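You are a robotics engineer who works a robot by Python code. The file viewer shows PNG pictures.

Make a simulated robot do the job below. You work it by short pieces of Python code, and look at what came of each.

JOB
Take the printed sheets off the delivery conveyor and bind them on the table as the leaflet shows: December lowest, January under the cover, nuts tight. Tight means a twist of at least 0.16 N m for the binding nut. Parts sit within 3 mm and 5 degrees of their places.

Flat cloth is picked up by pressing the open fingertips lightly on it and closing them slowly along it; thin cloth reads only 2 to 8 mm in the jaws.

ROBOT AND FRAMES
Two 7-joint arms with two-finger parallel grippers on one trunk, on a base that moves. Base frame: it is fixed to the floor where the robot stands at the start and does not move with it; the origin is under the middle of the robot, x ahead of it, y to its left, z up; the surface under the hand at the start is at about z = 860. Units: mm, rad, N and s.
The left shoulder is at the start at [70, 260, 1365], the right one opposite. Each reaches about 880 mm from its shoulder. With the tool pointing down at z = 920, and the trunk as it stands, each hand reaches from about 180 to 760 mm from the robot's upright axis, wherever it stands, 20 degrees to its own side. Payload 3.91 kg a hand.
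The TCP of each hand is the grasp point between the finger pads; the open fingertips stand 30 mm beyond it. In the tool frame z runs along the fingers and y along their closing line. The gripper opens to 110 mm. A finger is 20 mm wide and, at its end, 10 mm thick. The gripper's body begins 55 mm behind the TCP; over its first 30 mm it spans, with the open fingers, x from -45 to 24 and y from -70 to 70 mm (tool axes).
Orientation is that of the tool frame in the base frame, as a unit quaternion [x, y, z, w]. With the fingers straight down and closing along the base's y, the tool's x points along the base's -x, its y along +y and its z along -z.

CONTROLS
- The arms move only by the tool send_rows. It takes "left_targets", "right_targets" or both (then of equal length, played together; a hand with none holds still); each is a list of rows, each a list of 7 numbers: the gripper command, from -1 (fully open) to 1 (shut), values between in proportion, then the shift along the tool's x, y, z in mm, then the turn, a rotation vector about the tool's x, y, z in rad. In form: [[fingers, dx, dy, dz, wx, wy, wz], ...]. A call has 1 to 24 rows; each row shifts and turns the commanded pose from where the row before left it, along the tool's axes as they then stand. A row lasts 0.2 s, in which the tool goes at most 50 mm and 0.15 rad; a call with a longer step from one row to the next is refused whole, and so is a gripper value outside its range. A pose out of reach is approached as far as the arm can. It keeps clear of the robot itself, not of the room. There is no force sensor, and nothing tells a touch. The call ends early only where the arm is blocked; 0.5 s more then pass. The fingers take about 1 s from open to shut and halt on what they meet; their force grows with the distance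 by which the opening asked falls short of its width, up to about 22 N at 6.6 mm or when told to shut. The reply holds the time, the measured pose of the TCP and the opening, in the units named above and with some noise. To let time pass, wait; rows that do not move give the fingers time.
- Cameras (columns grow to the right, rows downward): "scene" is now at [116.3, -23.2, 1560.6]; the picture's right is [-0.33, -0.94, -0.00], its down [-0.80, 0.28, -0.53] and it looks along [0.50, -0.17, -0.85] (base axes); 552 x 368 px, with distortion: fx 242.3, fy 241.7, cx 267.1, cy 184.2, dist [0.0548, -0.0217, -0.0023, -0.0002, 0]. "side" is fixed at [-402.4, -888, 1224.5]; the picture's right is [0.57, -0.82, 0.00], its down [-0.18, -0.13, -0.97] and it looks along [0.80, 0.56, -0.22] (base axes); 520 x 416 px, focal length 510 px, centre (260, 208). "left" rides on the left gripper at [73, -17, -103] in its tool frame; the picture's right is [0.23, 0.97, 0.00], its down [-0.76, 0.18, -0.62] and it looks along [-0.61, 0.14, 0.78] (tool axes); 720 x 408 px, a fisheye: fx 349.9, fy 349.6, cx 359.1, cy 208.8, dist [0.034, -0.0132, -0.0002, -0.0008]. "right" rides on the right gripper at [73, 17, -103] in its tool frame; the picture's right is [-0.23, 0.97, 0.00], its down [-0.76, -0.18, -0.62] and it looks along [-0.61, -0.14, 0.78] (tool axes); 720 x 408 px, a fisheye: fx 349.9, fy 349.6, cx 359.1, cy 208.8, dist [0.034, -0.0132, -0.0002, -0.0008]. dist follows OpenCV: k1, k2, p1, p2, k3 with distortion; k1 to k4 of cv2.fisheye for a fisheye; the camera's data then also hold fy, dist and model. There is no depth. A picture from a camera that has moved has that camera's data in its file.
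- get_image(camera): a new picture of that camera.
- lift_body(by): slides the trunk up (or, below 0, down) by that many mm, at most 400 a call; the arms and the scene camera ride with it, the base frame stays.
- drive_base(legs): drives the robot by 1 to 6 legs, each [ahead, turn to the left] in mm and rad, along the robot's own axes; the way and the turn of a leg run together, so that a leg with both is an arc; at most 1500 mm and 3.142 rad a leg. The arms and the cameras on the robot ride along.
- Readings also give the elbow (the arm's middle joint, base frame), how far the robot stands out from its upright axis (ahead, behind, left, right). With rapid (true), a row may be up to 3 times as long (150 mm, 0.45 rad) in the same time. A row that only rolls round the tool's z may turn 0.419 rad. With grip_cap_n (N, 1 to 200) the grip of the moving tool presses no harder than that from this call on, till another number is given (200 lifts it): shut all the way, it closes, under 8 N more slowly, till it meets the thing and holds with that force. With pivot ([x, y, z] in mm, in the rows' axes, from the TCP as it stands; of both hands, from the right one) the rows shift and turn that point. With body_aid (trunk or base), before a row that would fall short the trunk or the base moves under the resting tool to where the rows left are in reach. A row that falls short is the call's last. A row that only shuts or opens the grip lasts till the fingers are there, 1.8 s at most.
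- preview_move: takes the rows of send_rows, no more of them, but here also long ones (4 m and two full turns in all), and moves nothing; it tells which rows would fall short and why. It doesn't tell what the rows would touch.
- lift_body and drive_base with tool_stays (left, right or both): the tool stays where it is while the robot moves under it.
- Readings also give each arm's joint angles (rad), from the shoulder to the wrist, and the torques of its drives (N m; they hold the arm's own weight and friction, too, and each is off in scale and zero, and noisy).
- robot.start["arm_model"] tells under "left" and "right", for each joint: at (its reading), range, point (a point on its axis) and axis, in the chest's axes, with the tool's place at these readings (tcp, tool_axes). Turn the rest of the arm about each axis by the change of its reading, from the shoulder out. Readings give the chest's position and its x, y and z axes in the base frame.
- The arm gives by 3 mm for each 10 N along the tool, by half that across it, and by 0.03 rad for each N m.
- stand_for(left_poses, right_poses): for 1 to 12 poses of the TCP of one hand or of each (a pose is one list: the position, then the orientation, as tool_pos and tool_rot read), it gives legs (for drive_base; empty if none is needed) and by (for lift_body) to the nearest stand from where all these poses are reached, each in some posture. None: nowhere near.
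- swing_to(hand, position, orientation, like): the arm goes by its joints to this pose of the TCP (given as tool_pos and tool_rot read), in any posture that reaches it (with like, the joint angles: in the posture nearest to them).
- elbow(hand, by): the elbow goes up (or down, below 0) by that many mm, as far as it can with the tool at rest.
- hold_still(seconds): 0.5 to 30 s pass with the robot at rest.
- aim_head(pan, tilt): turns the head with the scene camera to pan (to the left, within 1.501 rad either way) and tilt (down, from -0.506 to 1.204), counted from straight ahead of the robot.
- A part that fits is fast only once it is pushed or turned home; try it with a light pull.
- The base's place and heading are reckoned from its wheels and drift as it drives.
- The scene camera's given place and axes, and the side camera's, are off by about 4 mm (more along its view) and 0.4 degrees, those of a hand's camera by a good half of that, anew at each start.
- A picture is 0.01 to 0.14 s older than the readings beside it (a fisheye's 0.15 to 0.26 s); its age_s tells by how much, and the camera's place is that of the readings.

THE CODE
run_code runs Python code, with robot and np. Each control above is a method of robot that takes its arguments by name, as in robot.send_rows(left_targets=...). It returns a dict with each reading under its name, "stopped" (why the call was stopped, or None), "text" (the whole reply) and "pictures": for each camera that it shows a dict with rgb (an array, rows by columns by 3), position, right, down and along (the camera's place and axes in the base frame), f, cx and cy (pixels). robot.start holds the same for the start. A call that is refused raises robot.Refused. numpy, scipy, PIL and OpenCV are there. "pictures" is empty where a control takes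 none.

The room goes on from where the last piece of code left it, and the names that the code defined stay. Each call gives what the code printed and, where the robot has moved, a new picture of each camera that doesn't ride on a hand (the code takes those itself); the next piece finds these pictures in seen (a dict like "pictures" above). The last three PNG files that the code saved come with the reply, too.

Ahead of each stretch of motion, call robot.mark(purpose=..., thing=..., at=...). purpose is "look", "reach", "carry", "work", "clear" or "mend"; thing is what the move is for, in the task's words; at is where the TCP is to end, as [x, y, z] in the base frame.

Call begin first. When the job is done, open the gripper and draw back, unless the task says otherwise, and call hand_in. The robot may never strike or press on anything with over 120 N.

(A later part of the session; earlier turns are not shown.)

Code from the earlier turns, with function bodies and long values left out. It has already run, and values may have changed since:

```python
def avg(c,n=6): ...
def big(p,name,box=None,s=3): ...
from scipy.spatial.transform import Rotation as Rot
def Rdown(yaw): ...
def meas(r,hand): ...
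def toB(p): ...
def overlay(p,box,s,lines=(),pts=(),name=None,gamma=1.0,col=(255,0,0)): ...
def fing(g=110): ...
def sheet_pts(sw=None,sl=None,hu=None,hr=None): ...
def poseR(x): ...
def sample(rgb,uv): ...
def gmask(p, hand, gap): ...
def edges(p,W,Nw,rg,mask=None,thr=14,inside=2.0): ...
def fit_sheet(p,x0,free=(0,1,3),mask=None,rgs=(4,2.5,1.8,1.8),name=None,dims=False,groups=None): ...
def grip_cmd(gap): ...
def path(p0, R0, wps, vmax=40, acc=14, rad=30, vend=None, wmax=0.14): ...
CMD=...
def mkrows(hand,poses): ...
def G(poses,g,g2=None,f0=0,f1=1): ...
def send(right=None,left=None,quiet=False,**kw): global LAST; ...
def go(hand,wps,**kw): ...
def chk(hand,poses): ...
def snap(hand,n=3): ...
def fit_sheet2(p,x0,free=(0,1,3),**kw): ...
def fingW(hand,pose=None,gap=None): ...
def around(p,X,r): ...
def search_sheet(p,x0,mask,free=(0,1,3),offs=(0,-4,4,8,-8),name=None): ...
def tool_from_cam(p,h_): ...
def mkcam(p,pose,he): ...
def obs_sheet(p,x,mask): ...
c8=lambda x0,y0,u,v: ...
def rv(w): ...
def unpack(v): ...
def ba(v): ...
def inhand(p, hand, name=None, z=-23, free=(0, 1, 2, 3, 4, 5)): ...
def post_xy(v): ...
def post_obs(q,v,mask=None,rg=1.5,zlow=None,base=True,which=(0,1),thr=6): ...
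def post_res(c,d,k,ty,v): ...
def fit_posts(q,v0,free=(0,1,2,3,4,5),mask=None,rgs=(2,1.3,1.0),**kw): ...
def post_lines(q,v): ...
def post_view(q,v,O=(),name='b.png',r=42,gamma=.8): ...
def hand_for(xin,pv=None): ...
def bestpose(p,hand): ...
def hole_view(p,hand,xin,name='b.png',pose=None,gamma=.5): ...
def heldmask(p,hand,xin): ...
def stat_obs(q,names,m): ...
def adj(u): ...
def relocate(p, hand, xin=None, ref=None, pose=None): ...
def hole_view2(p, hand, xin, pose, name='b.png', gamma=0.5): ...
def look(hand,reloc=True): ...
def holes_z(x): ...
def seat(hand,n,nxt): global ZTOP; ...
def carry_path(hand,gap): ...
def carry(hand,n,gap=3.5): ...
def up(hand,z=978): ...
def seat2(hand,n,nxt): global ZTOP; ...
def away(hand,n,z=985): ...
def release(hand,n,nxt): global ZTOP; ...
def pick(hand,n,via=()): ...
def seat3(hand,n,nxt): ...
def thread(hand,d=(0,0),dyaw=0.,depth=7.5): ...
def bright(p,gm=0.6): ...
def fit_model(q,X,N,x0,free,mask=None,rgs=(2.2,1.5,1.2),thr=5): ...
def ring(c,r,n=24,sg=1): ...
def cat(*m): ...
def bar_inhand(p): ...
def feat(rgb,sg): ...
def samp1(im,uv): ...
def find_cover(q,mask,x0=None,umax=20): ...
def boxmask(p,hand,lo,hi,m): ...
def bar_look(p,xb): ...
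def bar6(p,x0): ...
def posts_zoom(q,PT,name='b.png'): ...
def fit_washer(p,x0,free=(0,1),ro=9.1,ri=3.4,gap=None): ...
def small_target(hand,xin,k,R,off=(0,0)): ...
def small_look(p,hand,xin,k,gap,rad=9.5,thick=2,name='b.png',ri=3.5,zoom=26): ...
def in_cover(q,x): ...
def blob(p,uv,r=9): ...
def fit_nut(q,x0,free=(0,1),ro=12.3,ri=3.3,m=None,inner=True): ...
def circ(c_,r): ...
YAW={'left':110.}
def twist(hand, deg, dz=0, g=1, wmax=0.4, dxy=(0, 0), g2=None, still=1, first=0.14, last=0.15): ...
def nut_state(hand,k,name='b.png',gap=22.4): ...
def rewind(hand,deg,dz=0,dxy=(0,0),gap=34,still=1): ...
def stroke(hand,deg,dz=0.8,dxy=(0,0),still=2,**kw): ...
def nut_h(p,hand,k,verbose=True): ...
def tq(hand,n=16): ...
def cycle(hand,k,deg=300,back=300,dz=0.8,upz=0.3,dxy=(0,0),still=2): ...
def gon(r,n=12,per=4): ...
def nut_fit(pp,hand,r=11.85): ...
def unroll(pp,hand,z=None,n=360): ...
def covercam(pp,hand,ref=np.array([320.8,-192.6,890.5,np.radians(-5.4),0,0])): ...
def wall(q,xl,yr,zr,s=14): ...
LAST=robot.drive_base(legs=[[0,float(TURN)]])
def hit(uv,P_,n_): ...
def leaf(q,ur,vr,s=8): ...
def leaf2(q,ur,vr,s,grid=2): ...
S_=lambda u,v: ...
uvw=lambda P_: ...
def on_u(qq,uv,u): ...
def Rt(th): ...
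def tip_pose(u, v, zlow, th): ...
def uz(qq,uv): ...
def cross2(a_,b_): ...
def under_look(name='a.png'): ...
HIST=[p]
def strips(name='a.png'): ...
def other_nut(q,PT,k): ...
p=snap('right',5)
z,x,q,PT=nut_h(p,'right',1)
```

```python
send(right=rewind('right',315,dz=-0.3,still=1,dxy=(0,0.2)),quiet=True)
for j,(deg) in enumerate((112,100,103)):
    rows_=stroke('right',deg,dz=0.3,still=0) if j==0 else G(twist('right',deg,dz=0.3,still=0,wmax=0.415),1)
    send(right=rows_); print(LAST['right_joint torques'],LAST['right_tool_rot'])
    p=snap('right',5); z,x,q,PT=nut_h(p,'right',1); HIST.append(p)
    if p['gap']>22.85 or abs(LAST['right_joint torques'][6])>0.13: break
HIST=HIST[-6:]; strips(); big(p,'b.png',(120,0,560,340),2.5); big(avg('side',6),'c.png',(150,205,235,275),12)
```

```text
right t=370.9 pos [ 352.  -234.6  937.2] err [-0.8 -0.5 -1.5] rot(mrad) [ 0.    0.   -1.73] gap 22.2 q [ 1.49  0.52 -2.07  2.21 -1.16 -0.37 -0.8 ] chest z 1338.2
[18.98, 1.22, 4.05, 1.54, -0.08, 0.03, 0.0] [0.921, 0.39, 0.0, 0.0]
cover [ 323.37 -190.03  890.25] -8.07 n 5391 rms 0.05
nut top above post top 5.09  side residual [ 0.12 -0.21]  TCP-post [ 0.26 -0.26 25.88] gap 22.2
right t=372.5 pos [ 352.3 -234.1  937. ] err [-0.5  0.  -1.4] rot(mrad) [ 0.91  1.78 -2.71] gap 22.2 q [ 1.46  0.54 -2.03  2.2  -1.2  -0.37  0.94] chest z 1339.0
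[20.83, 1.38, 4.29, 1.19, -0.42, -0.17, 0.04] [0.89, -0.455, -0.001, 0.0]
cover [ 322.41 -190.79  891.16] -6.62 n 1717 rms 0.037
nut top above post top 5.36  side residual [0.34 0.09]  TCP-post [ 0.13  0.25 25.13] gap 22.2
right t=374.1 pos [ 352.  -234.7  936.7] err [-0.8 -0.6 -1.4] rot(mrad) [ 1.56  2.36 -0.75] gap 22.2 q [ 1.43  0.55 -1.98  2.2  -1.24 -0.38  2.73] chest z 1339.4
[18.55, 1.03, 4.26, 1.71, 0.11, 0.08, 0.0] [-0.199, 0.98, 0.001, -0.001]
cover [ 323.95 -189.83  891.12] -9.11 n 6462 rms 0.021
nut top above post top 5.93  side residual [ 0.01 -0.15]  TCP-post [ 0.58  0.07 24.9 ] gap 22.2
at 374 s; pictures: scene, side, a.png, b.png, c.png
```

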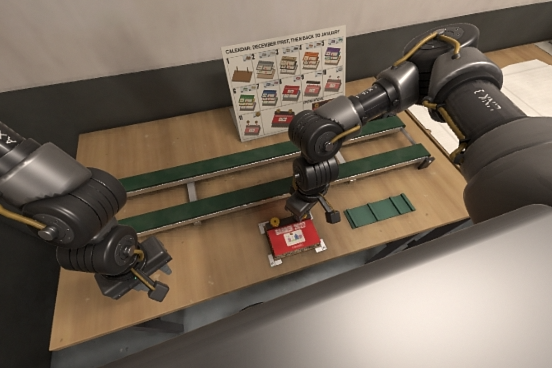

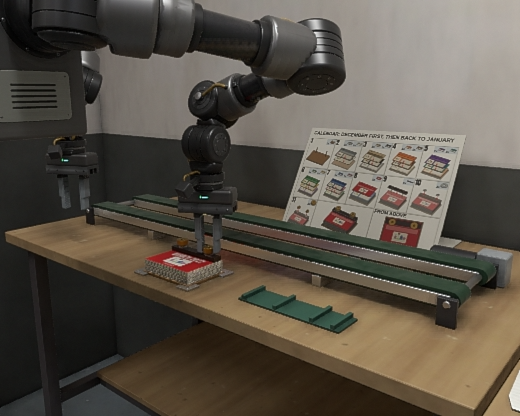

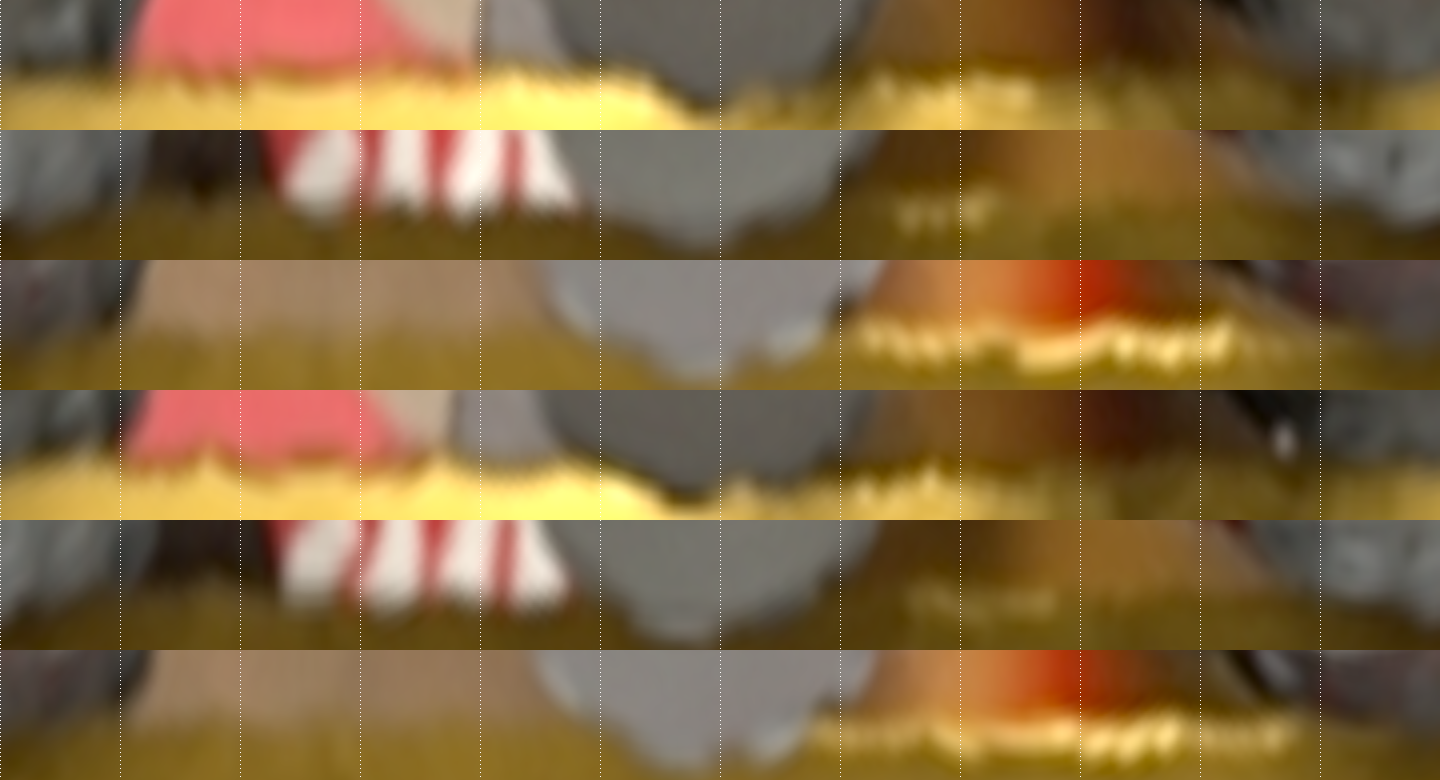

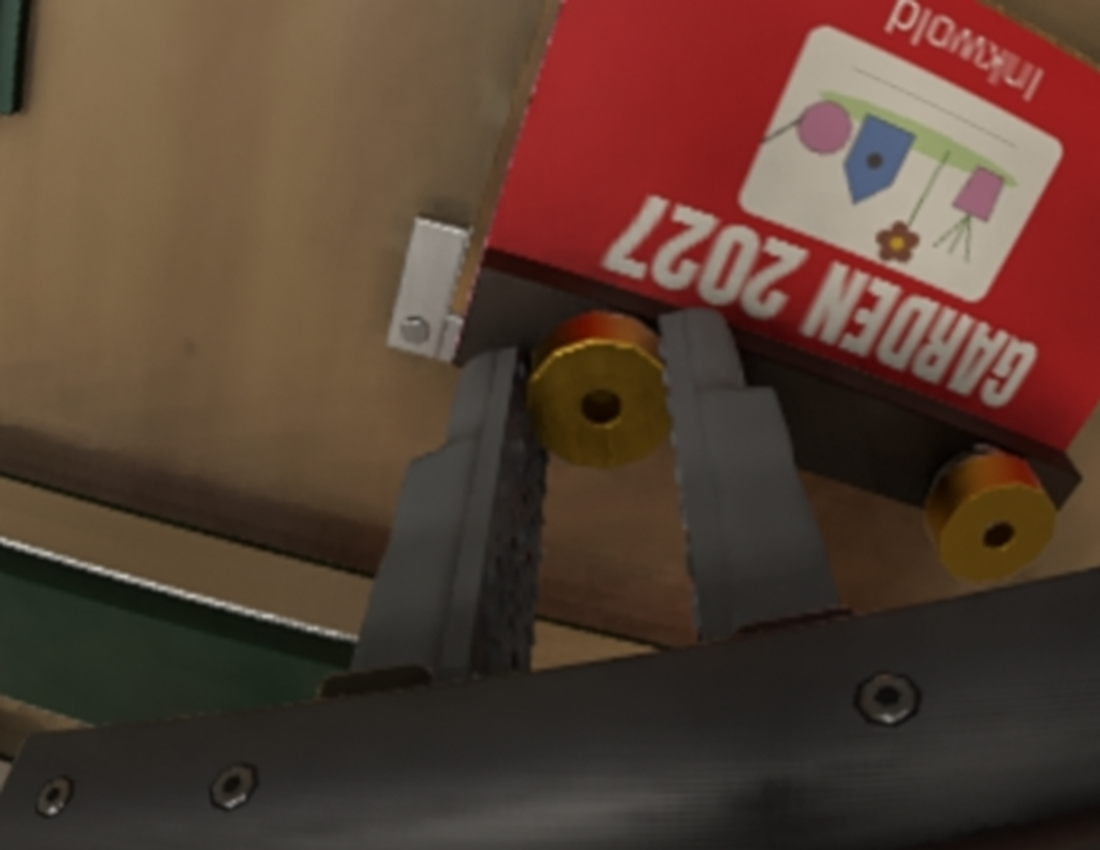

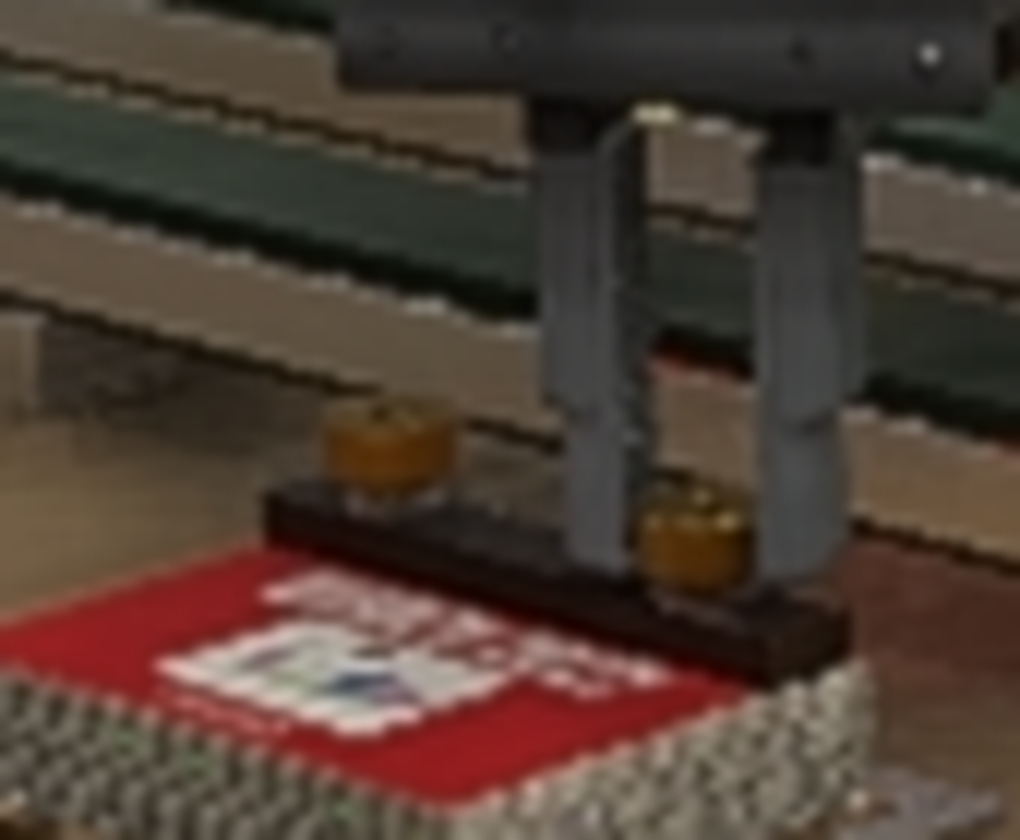

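```python
def cycle3(hand,k,parts=(160,155),upz=0.3,dxy=(0,0),back=315):
    send(**{hand:rewind(hand,back,dz=-upz,still=1,dxy=dxy)},quiet=True)
    for j,deg in enumerate(parts):
        rows_=stroke(hand,deg,dz=0.4,still=0) if j==0 else G(twist(hand,deg,dz=0.4,still=0,wmax=0.415),1)
        send(**{hand:rows_}); print('   torque 7',LAST[hand+'_joint torques'][6])
        p=snap(hand,5); z,x,q,PT=nut_h(p,hand,k); HIST.append(p)
        if p['gap']>22.85 or abs(LAST[hand+'_joint torques'][6])>0.13: return True,p,q,PT
    return False,p,q,PT
stop,p,q,PT=cycle3('right',1); print(stop,'nut 1',other_nut(q,PT,0))
HIST=HIST[-6:]; strips(); big(p,'b.png',(120,0,560,340),2.5); big(avg('side',6),'c.png',(150,205,235,275),12)
```

```text
right t=380.7 pos [ 353.6 -235.   935.5] err [ 0.8 -0.9 -2.5] rot(mrad) [-0.03 -2.    4.91] gap 24.0 q [ 1.49  0.53 -2.06  2.21 -1.18 -0.36  0.04] chest z 1333.5
   torque 7 0.08
cover [ 323.81 -190.47  889.53] -8.2 n 1362 rms 0.055
nut top above post top 4.99  side residual [-0.12 -0.61]  TCP-post [ 1.12 -0.6  25.35] gap 24.0
True nut 1 (np.float64(5.59), array([0.23, 0.14]))
at 381 s; pictures: scene, side, a.png, b.png, c.png
```

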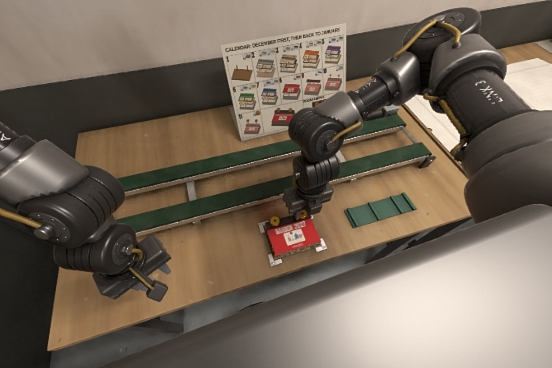

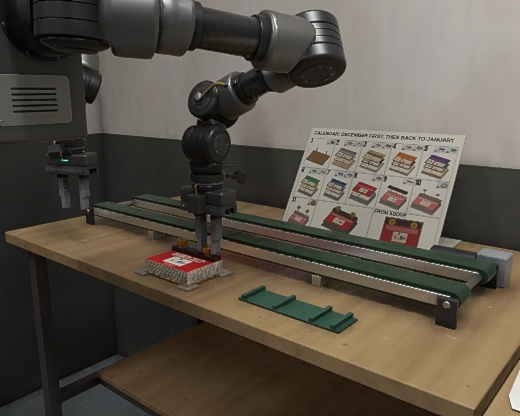

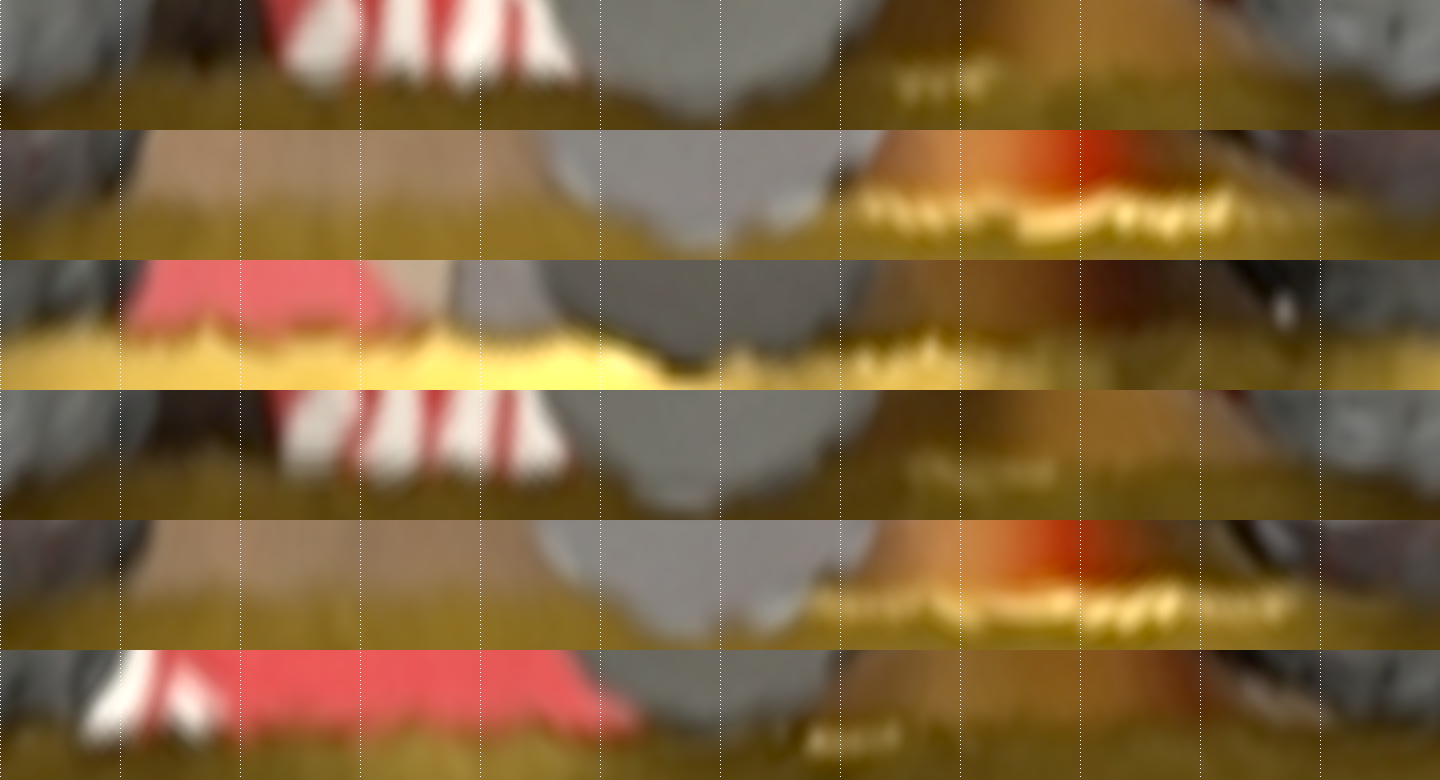

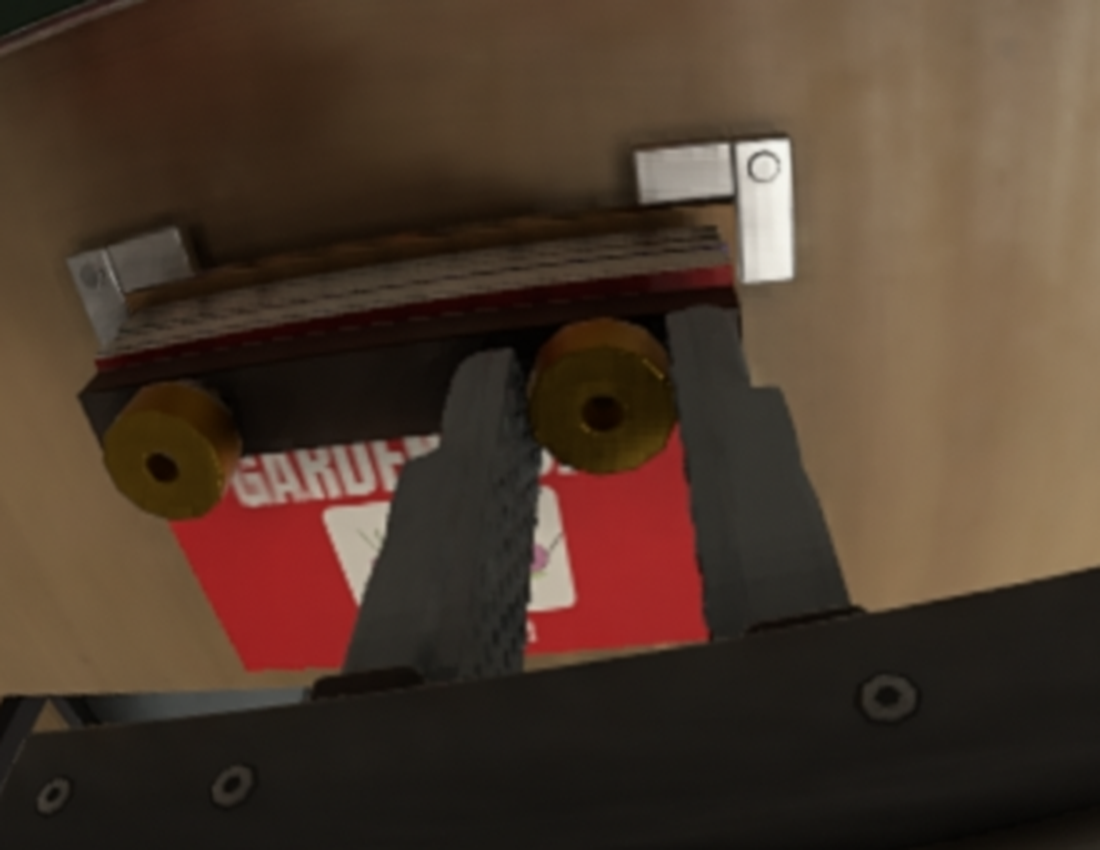

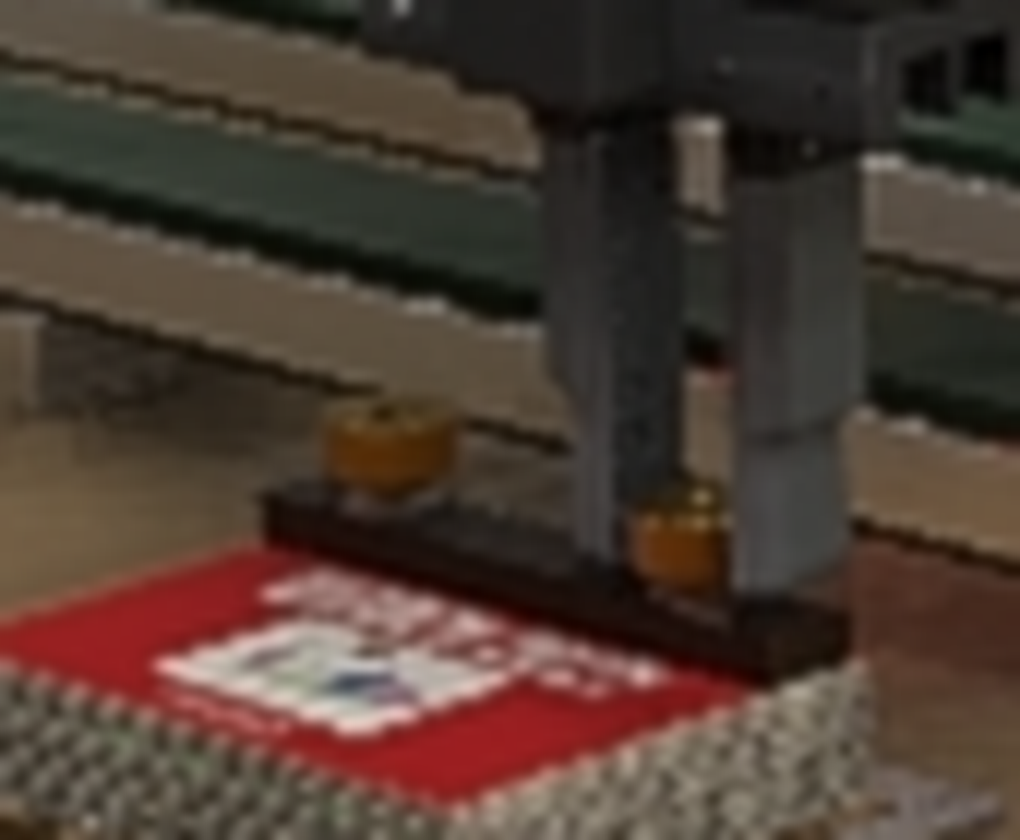

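```python
for i in range(5):
    P0,R0=CMD['right']; YAW['right']-=9
    send(right=[(P0,Rdown(YAW['right']),1)],quiet=True)
    P_,R_t=meas(LAST,'right'); w=Rot.from_matrix(R_t@CMD['right'][1].T).as_rotvec()
    print('yaw',YAW['right'],'gap',LAST['right_finger_gap'],'torque',LAST['right_joint torques'][6],'lag mrad',round(w[2]*1000,1),'q7',LAST['right_joint angles'][6],'pos',P_-P0,'t',LAST['t'])
p=snap('right',5); z,x,q,PT=nut_h(p,'right',1); HIST.append(p); HIST=HIST[-4:]; strips(); big(p,'b.png',(120,0,560,340),2.5)
```

```text
yaw -11.0 gap 23.8 torque 0.01 lag mrad 1.6 q7 0.195 pos [ 0.4 -0.9 -2.5] t 381.3
yaw -20.0 gap 22.7 torque -0.01 lag mrad -2.6 q7 0.356 pos [ 1.  -1.2 -2.3] t 381.8
yaw -29.0 gap 22.9 torque 0.23 lag mrad 11.3 q7 0.503 pos [ 1.9 -0.2 -1.5] t 382.4
yaw -38.0 gap 24.0 torque 0.16 lag mrad 1.4 q7 0.672 pos [-0.2 -0.6 -2.4] t 383.0
yaw -47.0 gap 24.1 torque 0.11 lag mrad 2.1 q7 0.81 pos [ 0.1 -0.4 -2.4] t 383.6
cover [ 322.53 -190.48  890.31] -6.86 n 1560 rms 0.033
nut top above post top 4.91  side residual [0.41 0.22]  TCP-post [ 0.73 -0.43 24.8 ] gap 24.1
at 384 s; pictures: scene, side, a.png, b.png
```

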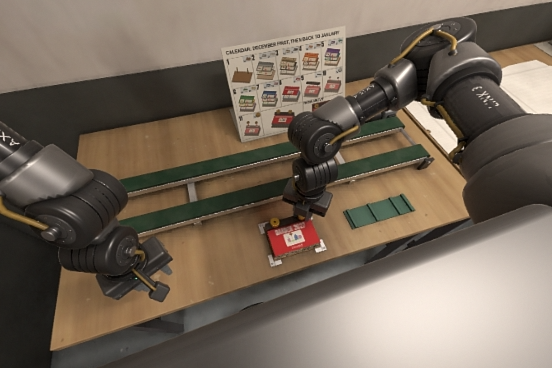

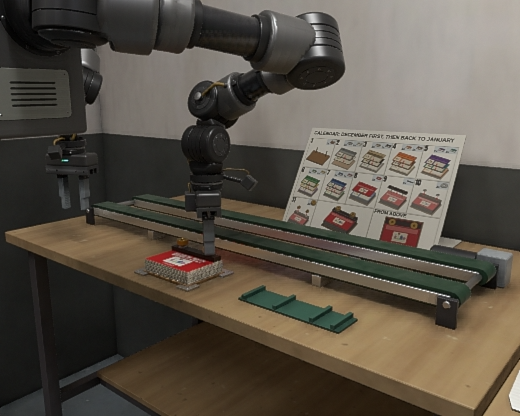

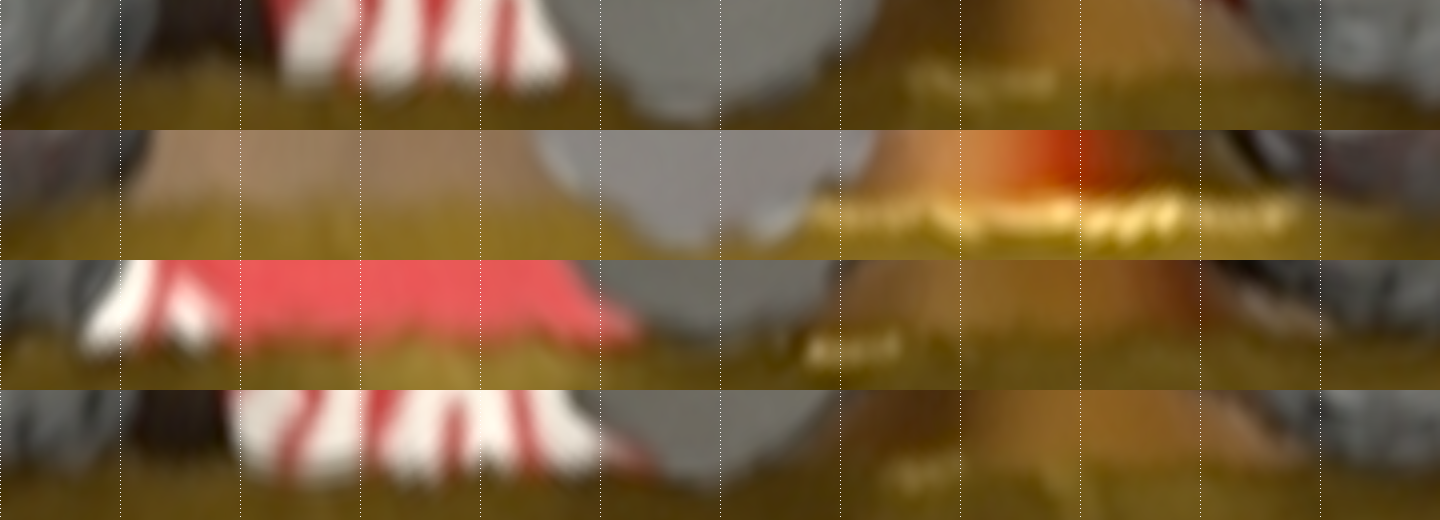

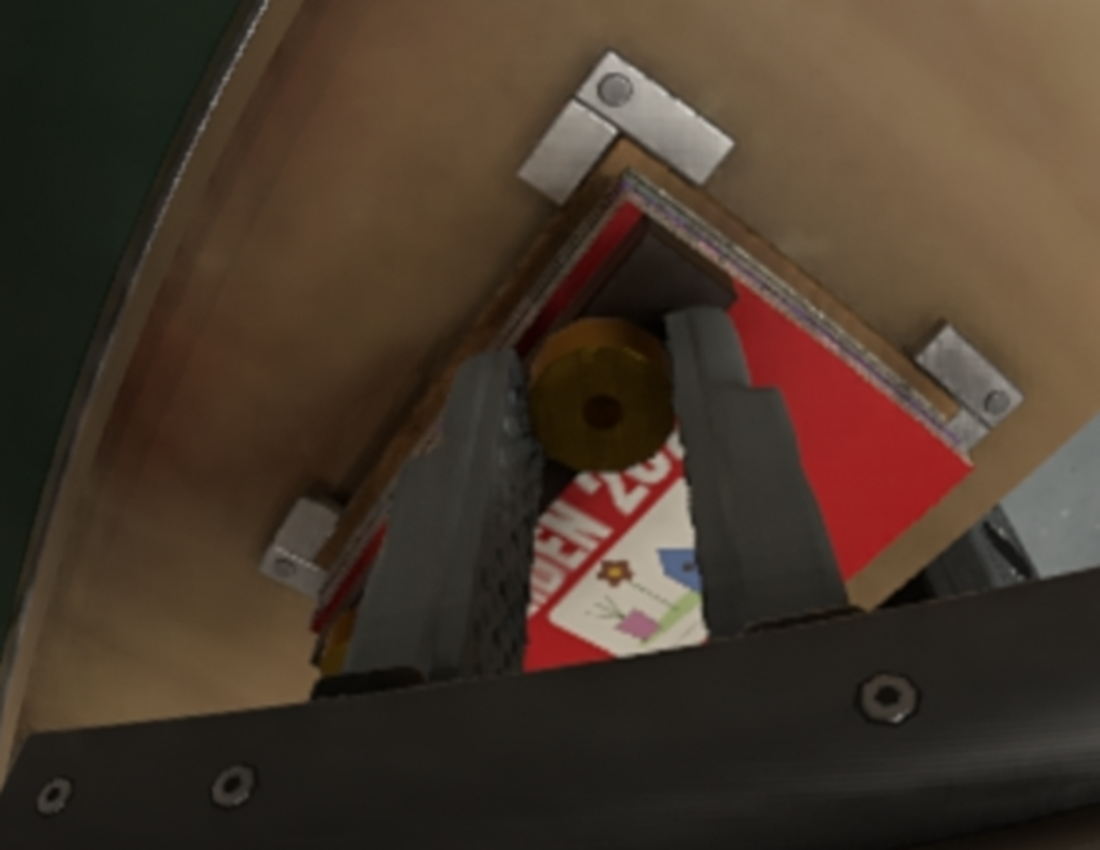

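```python
P0,R0=CMD['right']; g=grip_cmd(36)
TL=P0[:2]+np.array([0.5,-0.5])+80*np.array([np.sin(np.radians(5.1)),np.cos(np.radians(5.1))]); print(TL)
R20=Rdown(20)
ps=go('right',[(np.r_[P0[:2],968],R0,14),(np.r_[TL,968],R20,14),(np.r_[TL,938],R20)],vmax=30,acc=12,vend=6,wmax=0.145)
for a_ in ps: print(np.round(a_[0]),round(np.degrees(np.arctan2(a_[1][1,0],a_[1][0,0]))),end=' | ')
txt=robot.preview_move(right_targets=mkrows('right',G(ps,g)))['text']; print(txt)
if 'every row' in txt:
    robot.mark(purpose='reach',thing='binding nut',at=[*TL,936])
    send(right=[(P0,R0,g)]+G(ps+[ps[-1]],g)); YAW['right']=20.
    p=snap('right',6); z,x,q,PT=nut_h(p,'right',0); print('nut 2',other_nut(q,PT,1)); big(p,'b.png',(120,0,720,340),2)
    big(avg('side',6),'c.png',(150,205,235,275),12)
```

```text
[ 360.41 -154.92]
[ 353. -234.  944.] -47 | [ 353. -233.  962.] -47 | [ 354. -225.  967.] -41 | [ 354. -217.  968.] -33 | [ 355. -208.  968.] -25 | [ 356. -198.  968.] -17 | [ 357. -188.  968.] -8 | [ 358. -179.  968.] 0 | [ 359. -169.  968.] 8 | [ 360. -163.  967.] 15 | [ 360. -158.  964.] 20 | [ 360. -155.  950.] 20 | [ 360. -155.  941.] 20 | [ 360. -155.  938.] 20 | every row is in reach
right t=387.2 pos [ 362.  -156.3  937. ] err [ 1.59 -1.38 -1.  ] rot(mrad) [-2.66  3.59 -3.31] gap 36.1 q [ 1.47  0.3  -2.    2.13 -1.22 -0.32 -0.18] chest z 1335.3
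cover [ 321.35 -192.41  890.68] -5.02 n 1517 rms 0.039
nut top above post top 5.47  side residual [ 0.06 -0.43]  TCP-post [ 1.8  -1.63 25.72] gap 36.1
nut 2 (np.float64(5.17), array([ 0.22, -0.21]))
at 387 s; pictures: scene, side, b.png, c.png
```

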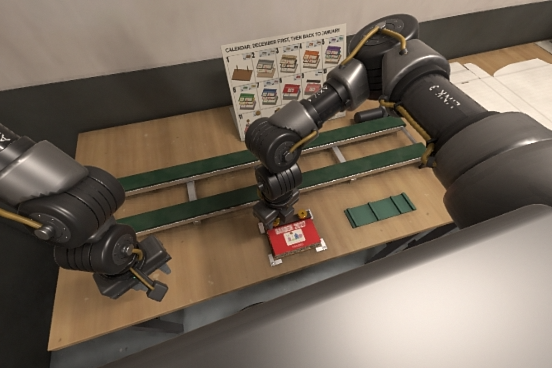

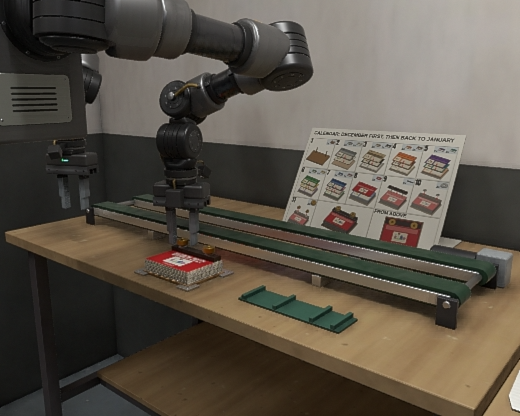

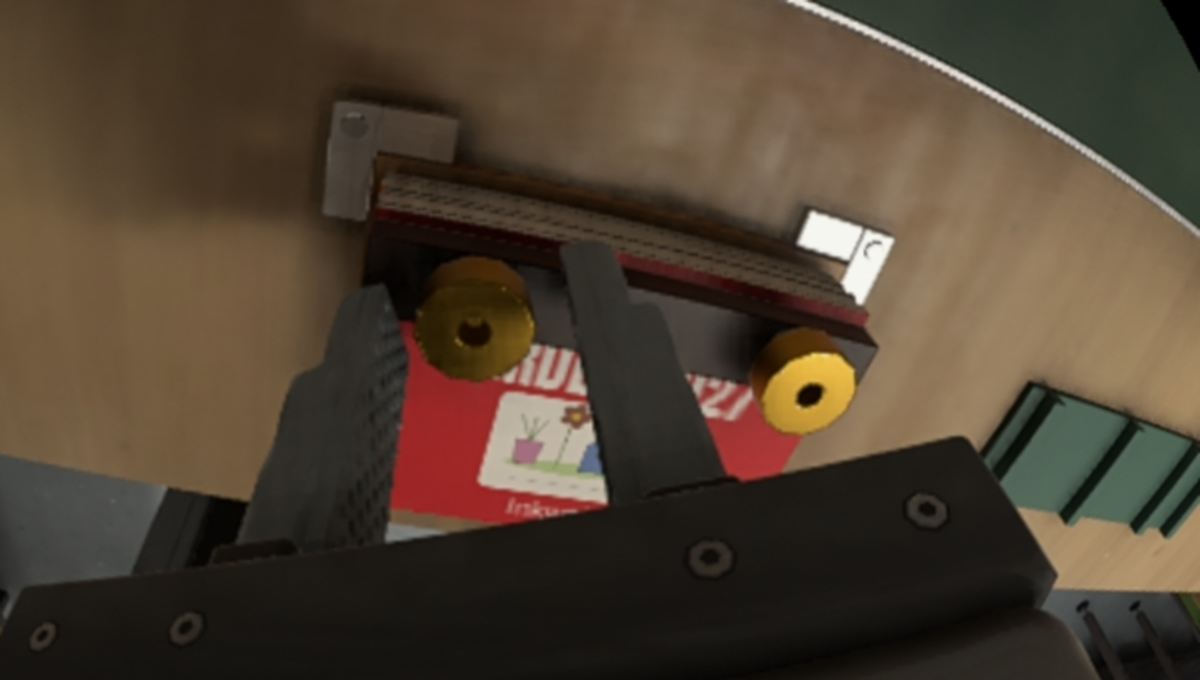

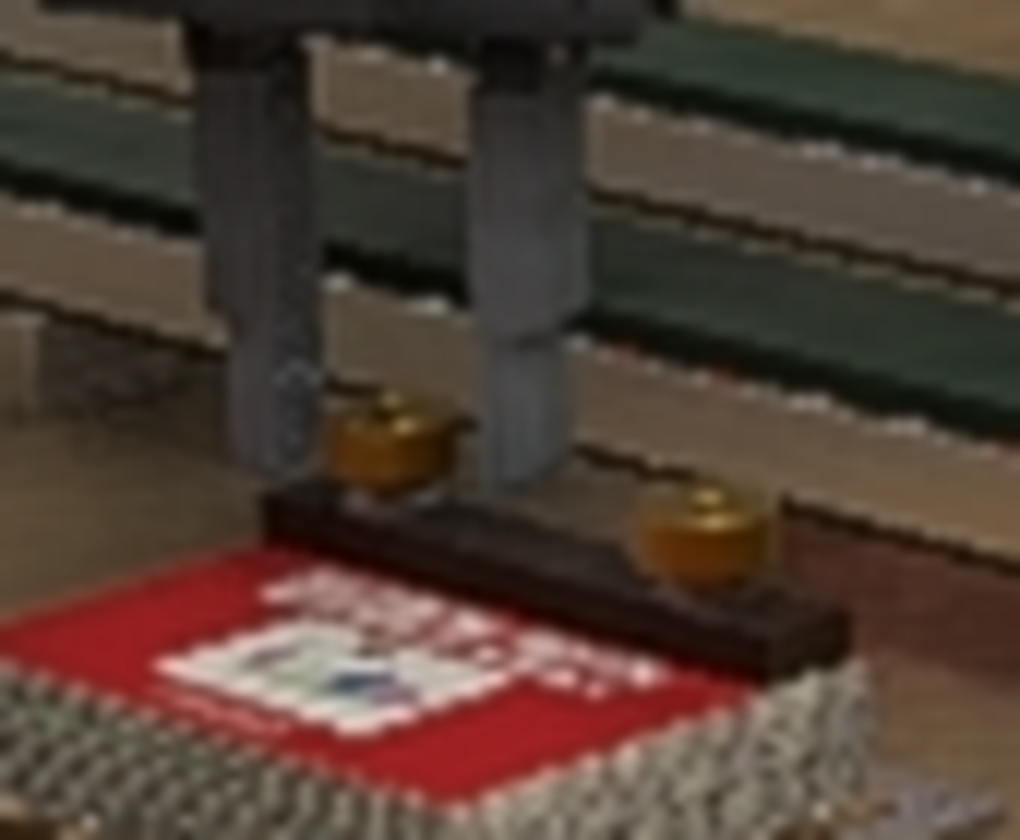

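```python
P0,R0=CMD['right']; P1=P0+np.array([-1.6,1.2,0])
robot.mark(purpose='work',thing='binding nut',at=list(P1))
send(right=[(P1,R0,grip_cmd(33)),(P1,R0,grip_cmd(29)),(P1,R0,1),(P1,R0,1)]); print(LAST['right_joint torques'][6])
def probe(n,step=8.5):
    out=[]
    for i in range(n):
        P0,R0=CMD['right']; YAW['right']-=step
        send(right=[(P0,Rdown(YAW['right']),1)],quiet=True)
        P_,R_t=meas(LAST,'right'); w=Rot.from_matrix(R_t@CMD['right'][1].T).as_rotvec()
        print('yaw',YAW['right'],'gap',LAST['right_finger_gap'],'torque',LAST['right_joint torques'][6],'lag mrad',round(w[2]*1000,1),'pos',P_-P0)
        out.append((LAST['right_finger_gap'],LAST['right_joint torques'][6]))
    return out
o_=probe(2)
```

```text
right t=388.7 pos [ 359.8 -154.8  935.6] err [ 0.99 -1.08 -2.4 ] rot(mrad) [-2.66  3.59 -3.31] gap 22.7 q [ 1.47  0.29 -2.    2.13 -1.22 -0.32 -0.17] chest z 1335.3
0.01
yaw 11.5 gap 23.0 torque 0.25 lag mrad 7.6 pos [ 0.99 -0.88 -2.4 ]
yaw 3.0 gap 23.8 torque 0.2 lag mrad 7.6 pos [ 0.49 -0.88 -2.4 ]
at 390 s; pictures: scene, side
```

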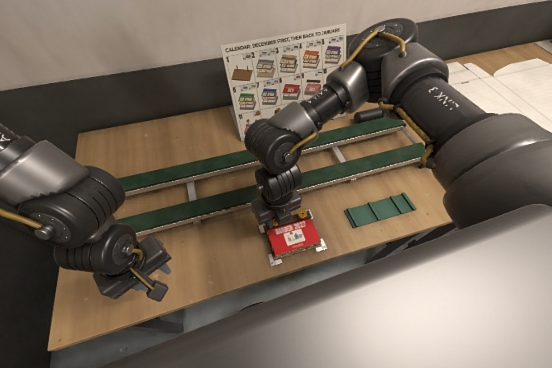

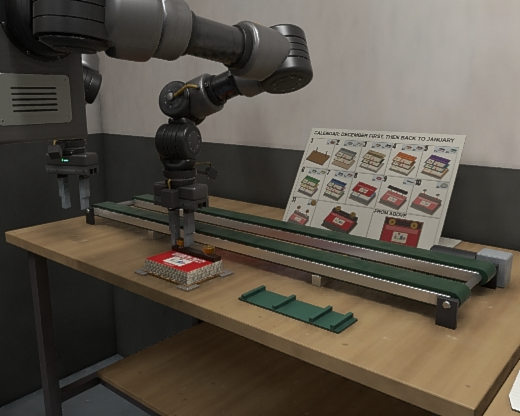

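```python
P0,R0=CMD['right']; g=grip_cmd(44); E=np.array([430,-370,1030.])
ps=go('right',[(np.r_[P0[:2],1000],R0,35),(E,R0)],vmax=42,acc=14,vend=12)
txt=robot.preview_move(right_targets=mkrows('right',G(ps,g)))['text']; print(txt)
if 'every row' in txt:
    robot.mark(purpose='clear',thing='binding nut',at=list(E))
    send(right=[(P0,R0,g)]+G(ps+[ps[-1]],g,-1,0.3,1))
pr=avg('right',8); big(pr,'a.png',(0,0,720,408),2)
big(avg('scene',8),'b.png',(235,180,355,280),9); big(avg('side',10),'c.png',(130,220,245,300),11)
print(LAST['text'])
```

```text
every row is in reach
right t=393.1 pos [ 430.6 -370.7 1026. ] err [ 0.6 -0.7 -4. ] rot(mrad) [2.   0.05 1.63] gap 110.4 q [ 1.8   0.86 -2.08  2.04 -1.21 -0.01 -0.55] chest z 1329.8
t: 393.1
left_tool_pos: [318.3, 148.9, 983.8]
left_tool_rot: [-0.164, 0.986, 0.001, 0.0]
left_finger_gap: 40.4
left_joint angles: [1.906, 0.03, -2.548, 2.447, -0.62, -0.396, -2.297]
left_joint torques: [18.59, 0.98, 2.66, 3.66, 0.17, 0.08, -0.22]
left_elbow: [448.3, 230.1, 1432.2]
right_tool_pos: [430.6, -370.7, 1026.0]
right_tool_rot: [1.0, 0.027, 0.0, -0.001]
right_finger_gap: 110.4
right_joint angles: [1.799, 0.864, -2.077, 2.037, -1.21, -0.01, -0.546]
right_joint torques: [19.81, -2.87, 5.0, 0.09, -0.12, 0.06, -0.05]
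right_elbow: [302.7, -549.4, 1375.7]
right joints allow a turn about the tool's z of: [3.491, -2.443]
trunk travel left (down, up): [-845.0, 95.0]
robot x, y, heading: [-2.1, -0.5, -0.053]
stands out: [553.0, 284.0, 332.0, 609.0]
chest position: [0.8, -0.2, 1329.8]
chest axes: [[0.9985, -0.0543, -0.0003], [0.0543, 0.9985, 0.0002], [0.0003, -0.0002, 1.0]]
head pan, tilt: [-0.333, 1.007]
at 393 s; pictures: scene, side, a.png, b.png, c.png
```

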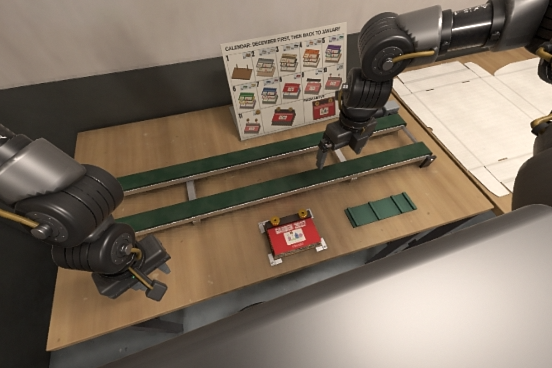

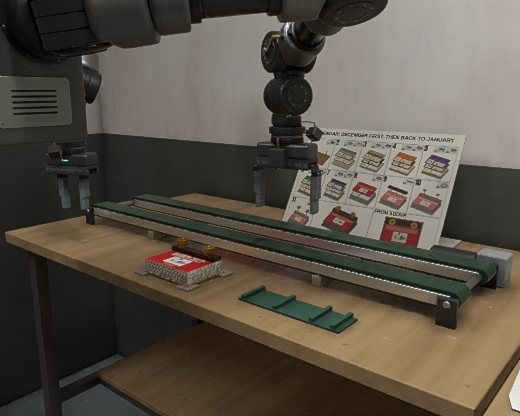

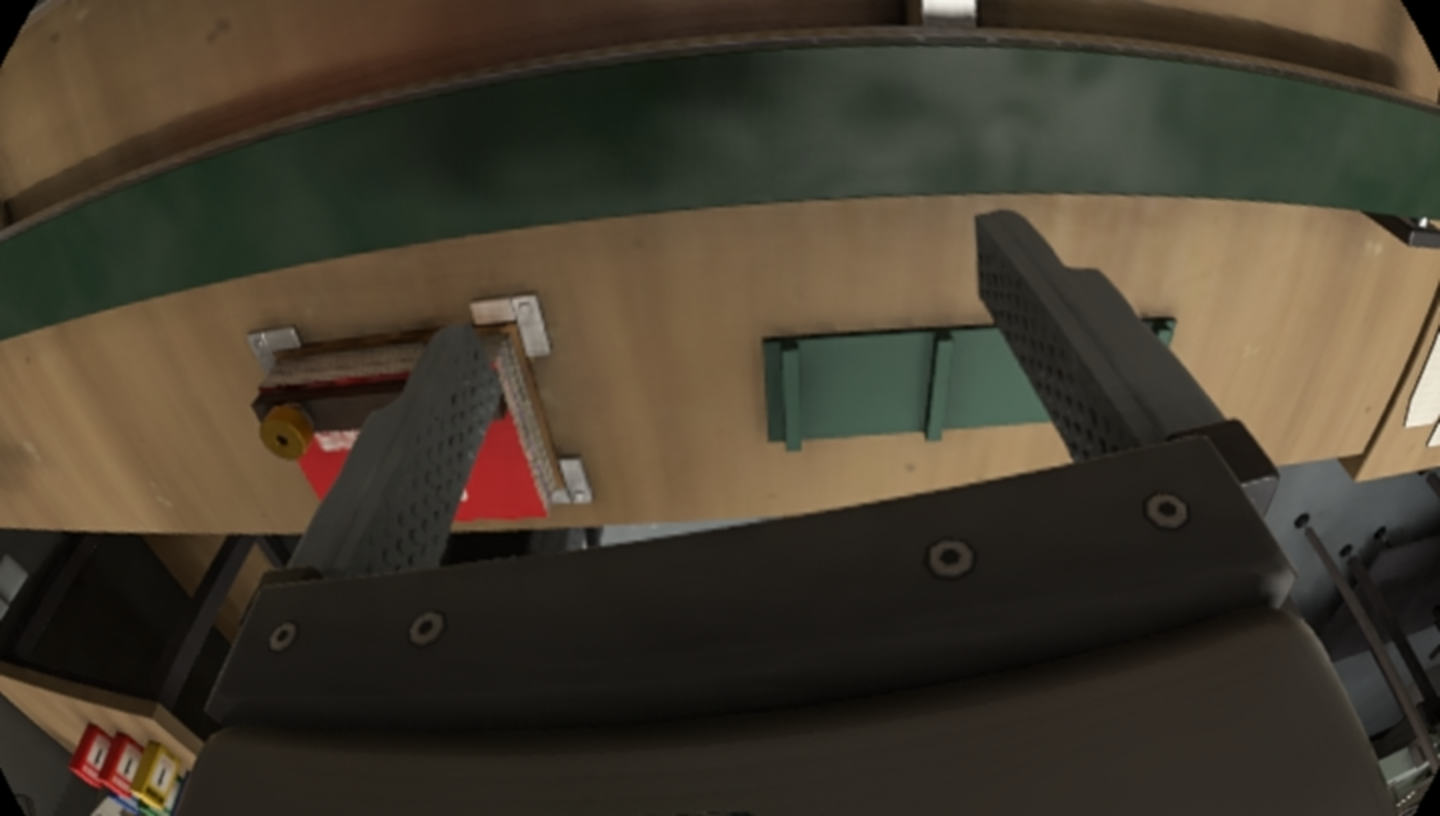

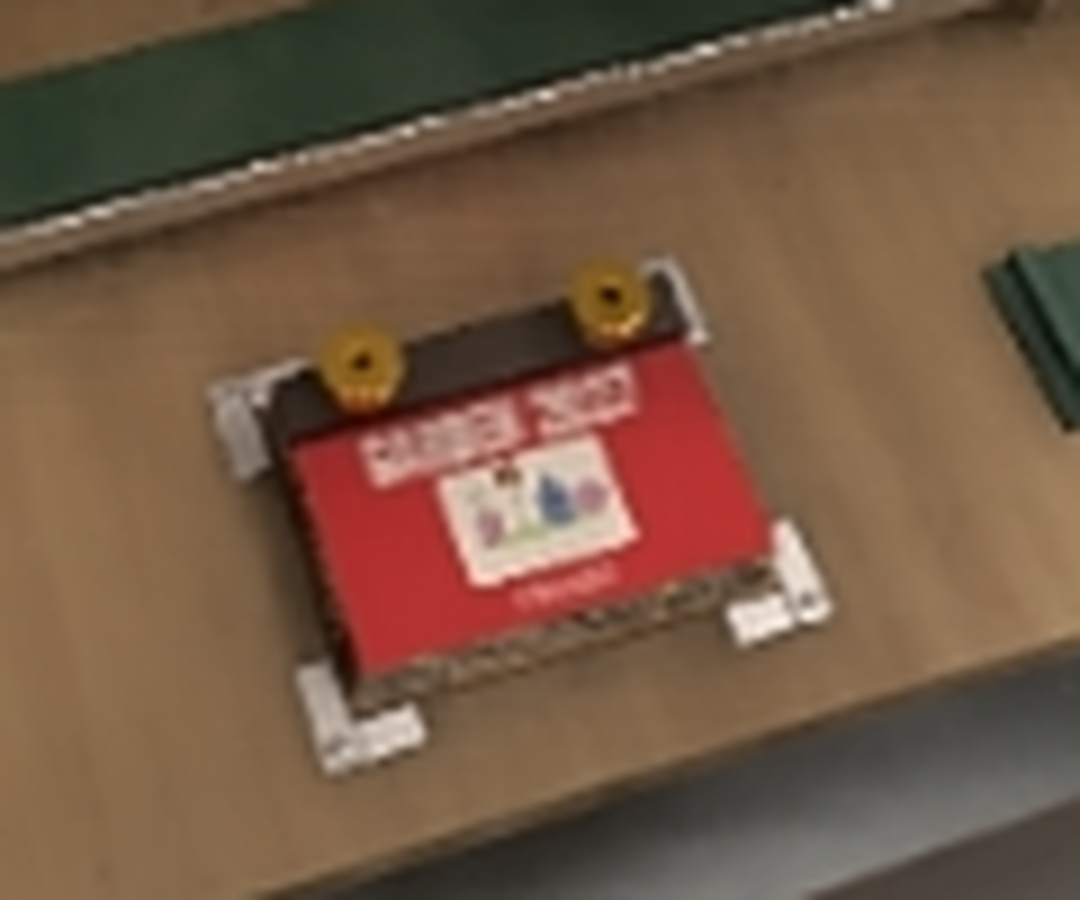

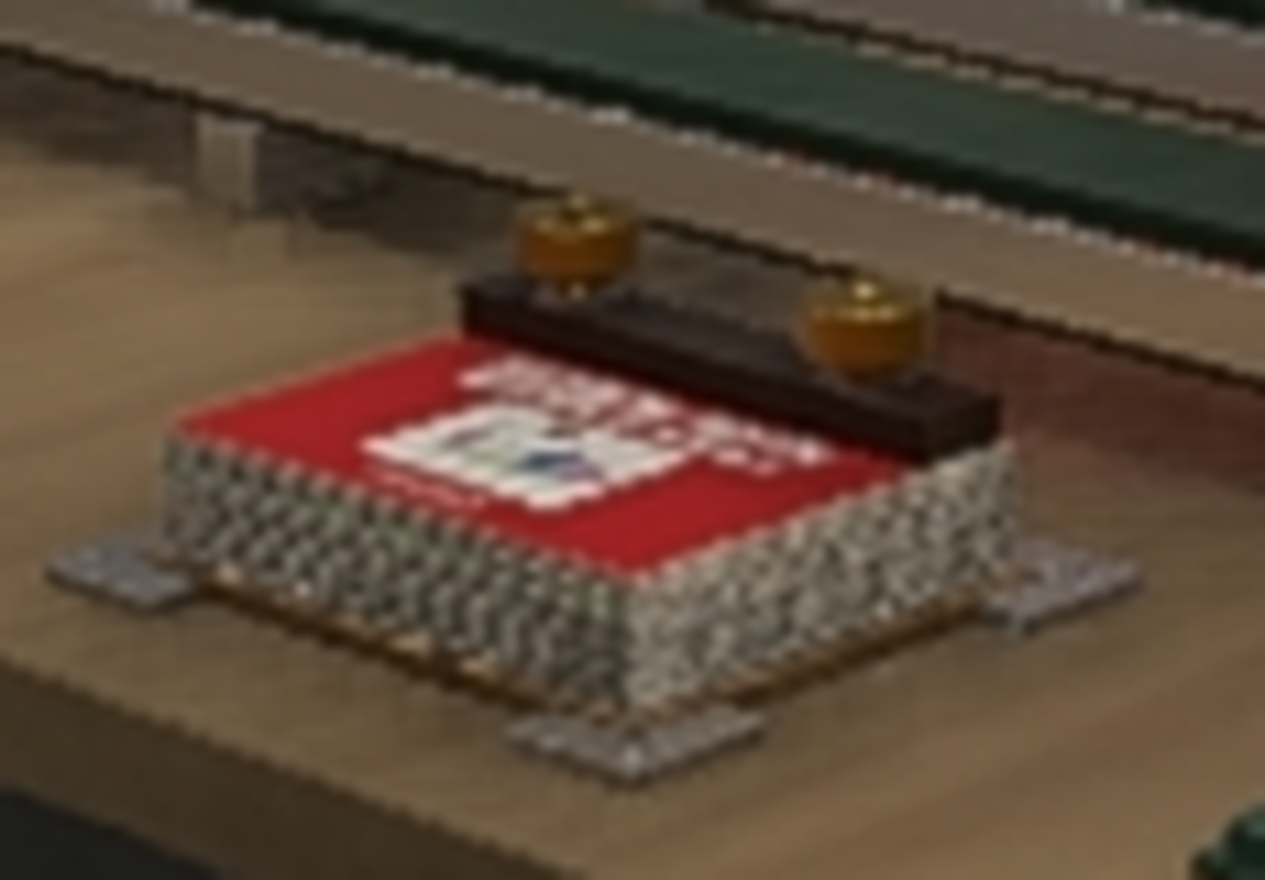

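Request:
hand_in()

```text
Handed in.
```

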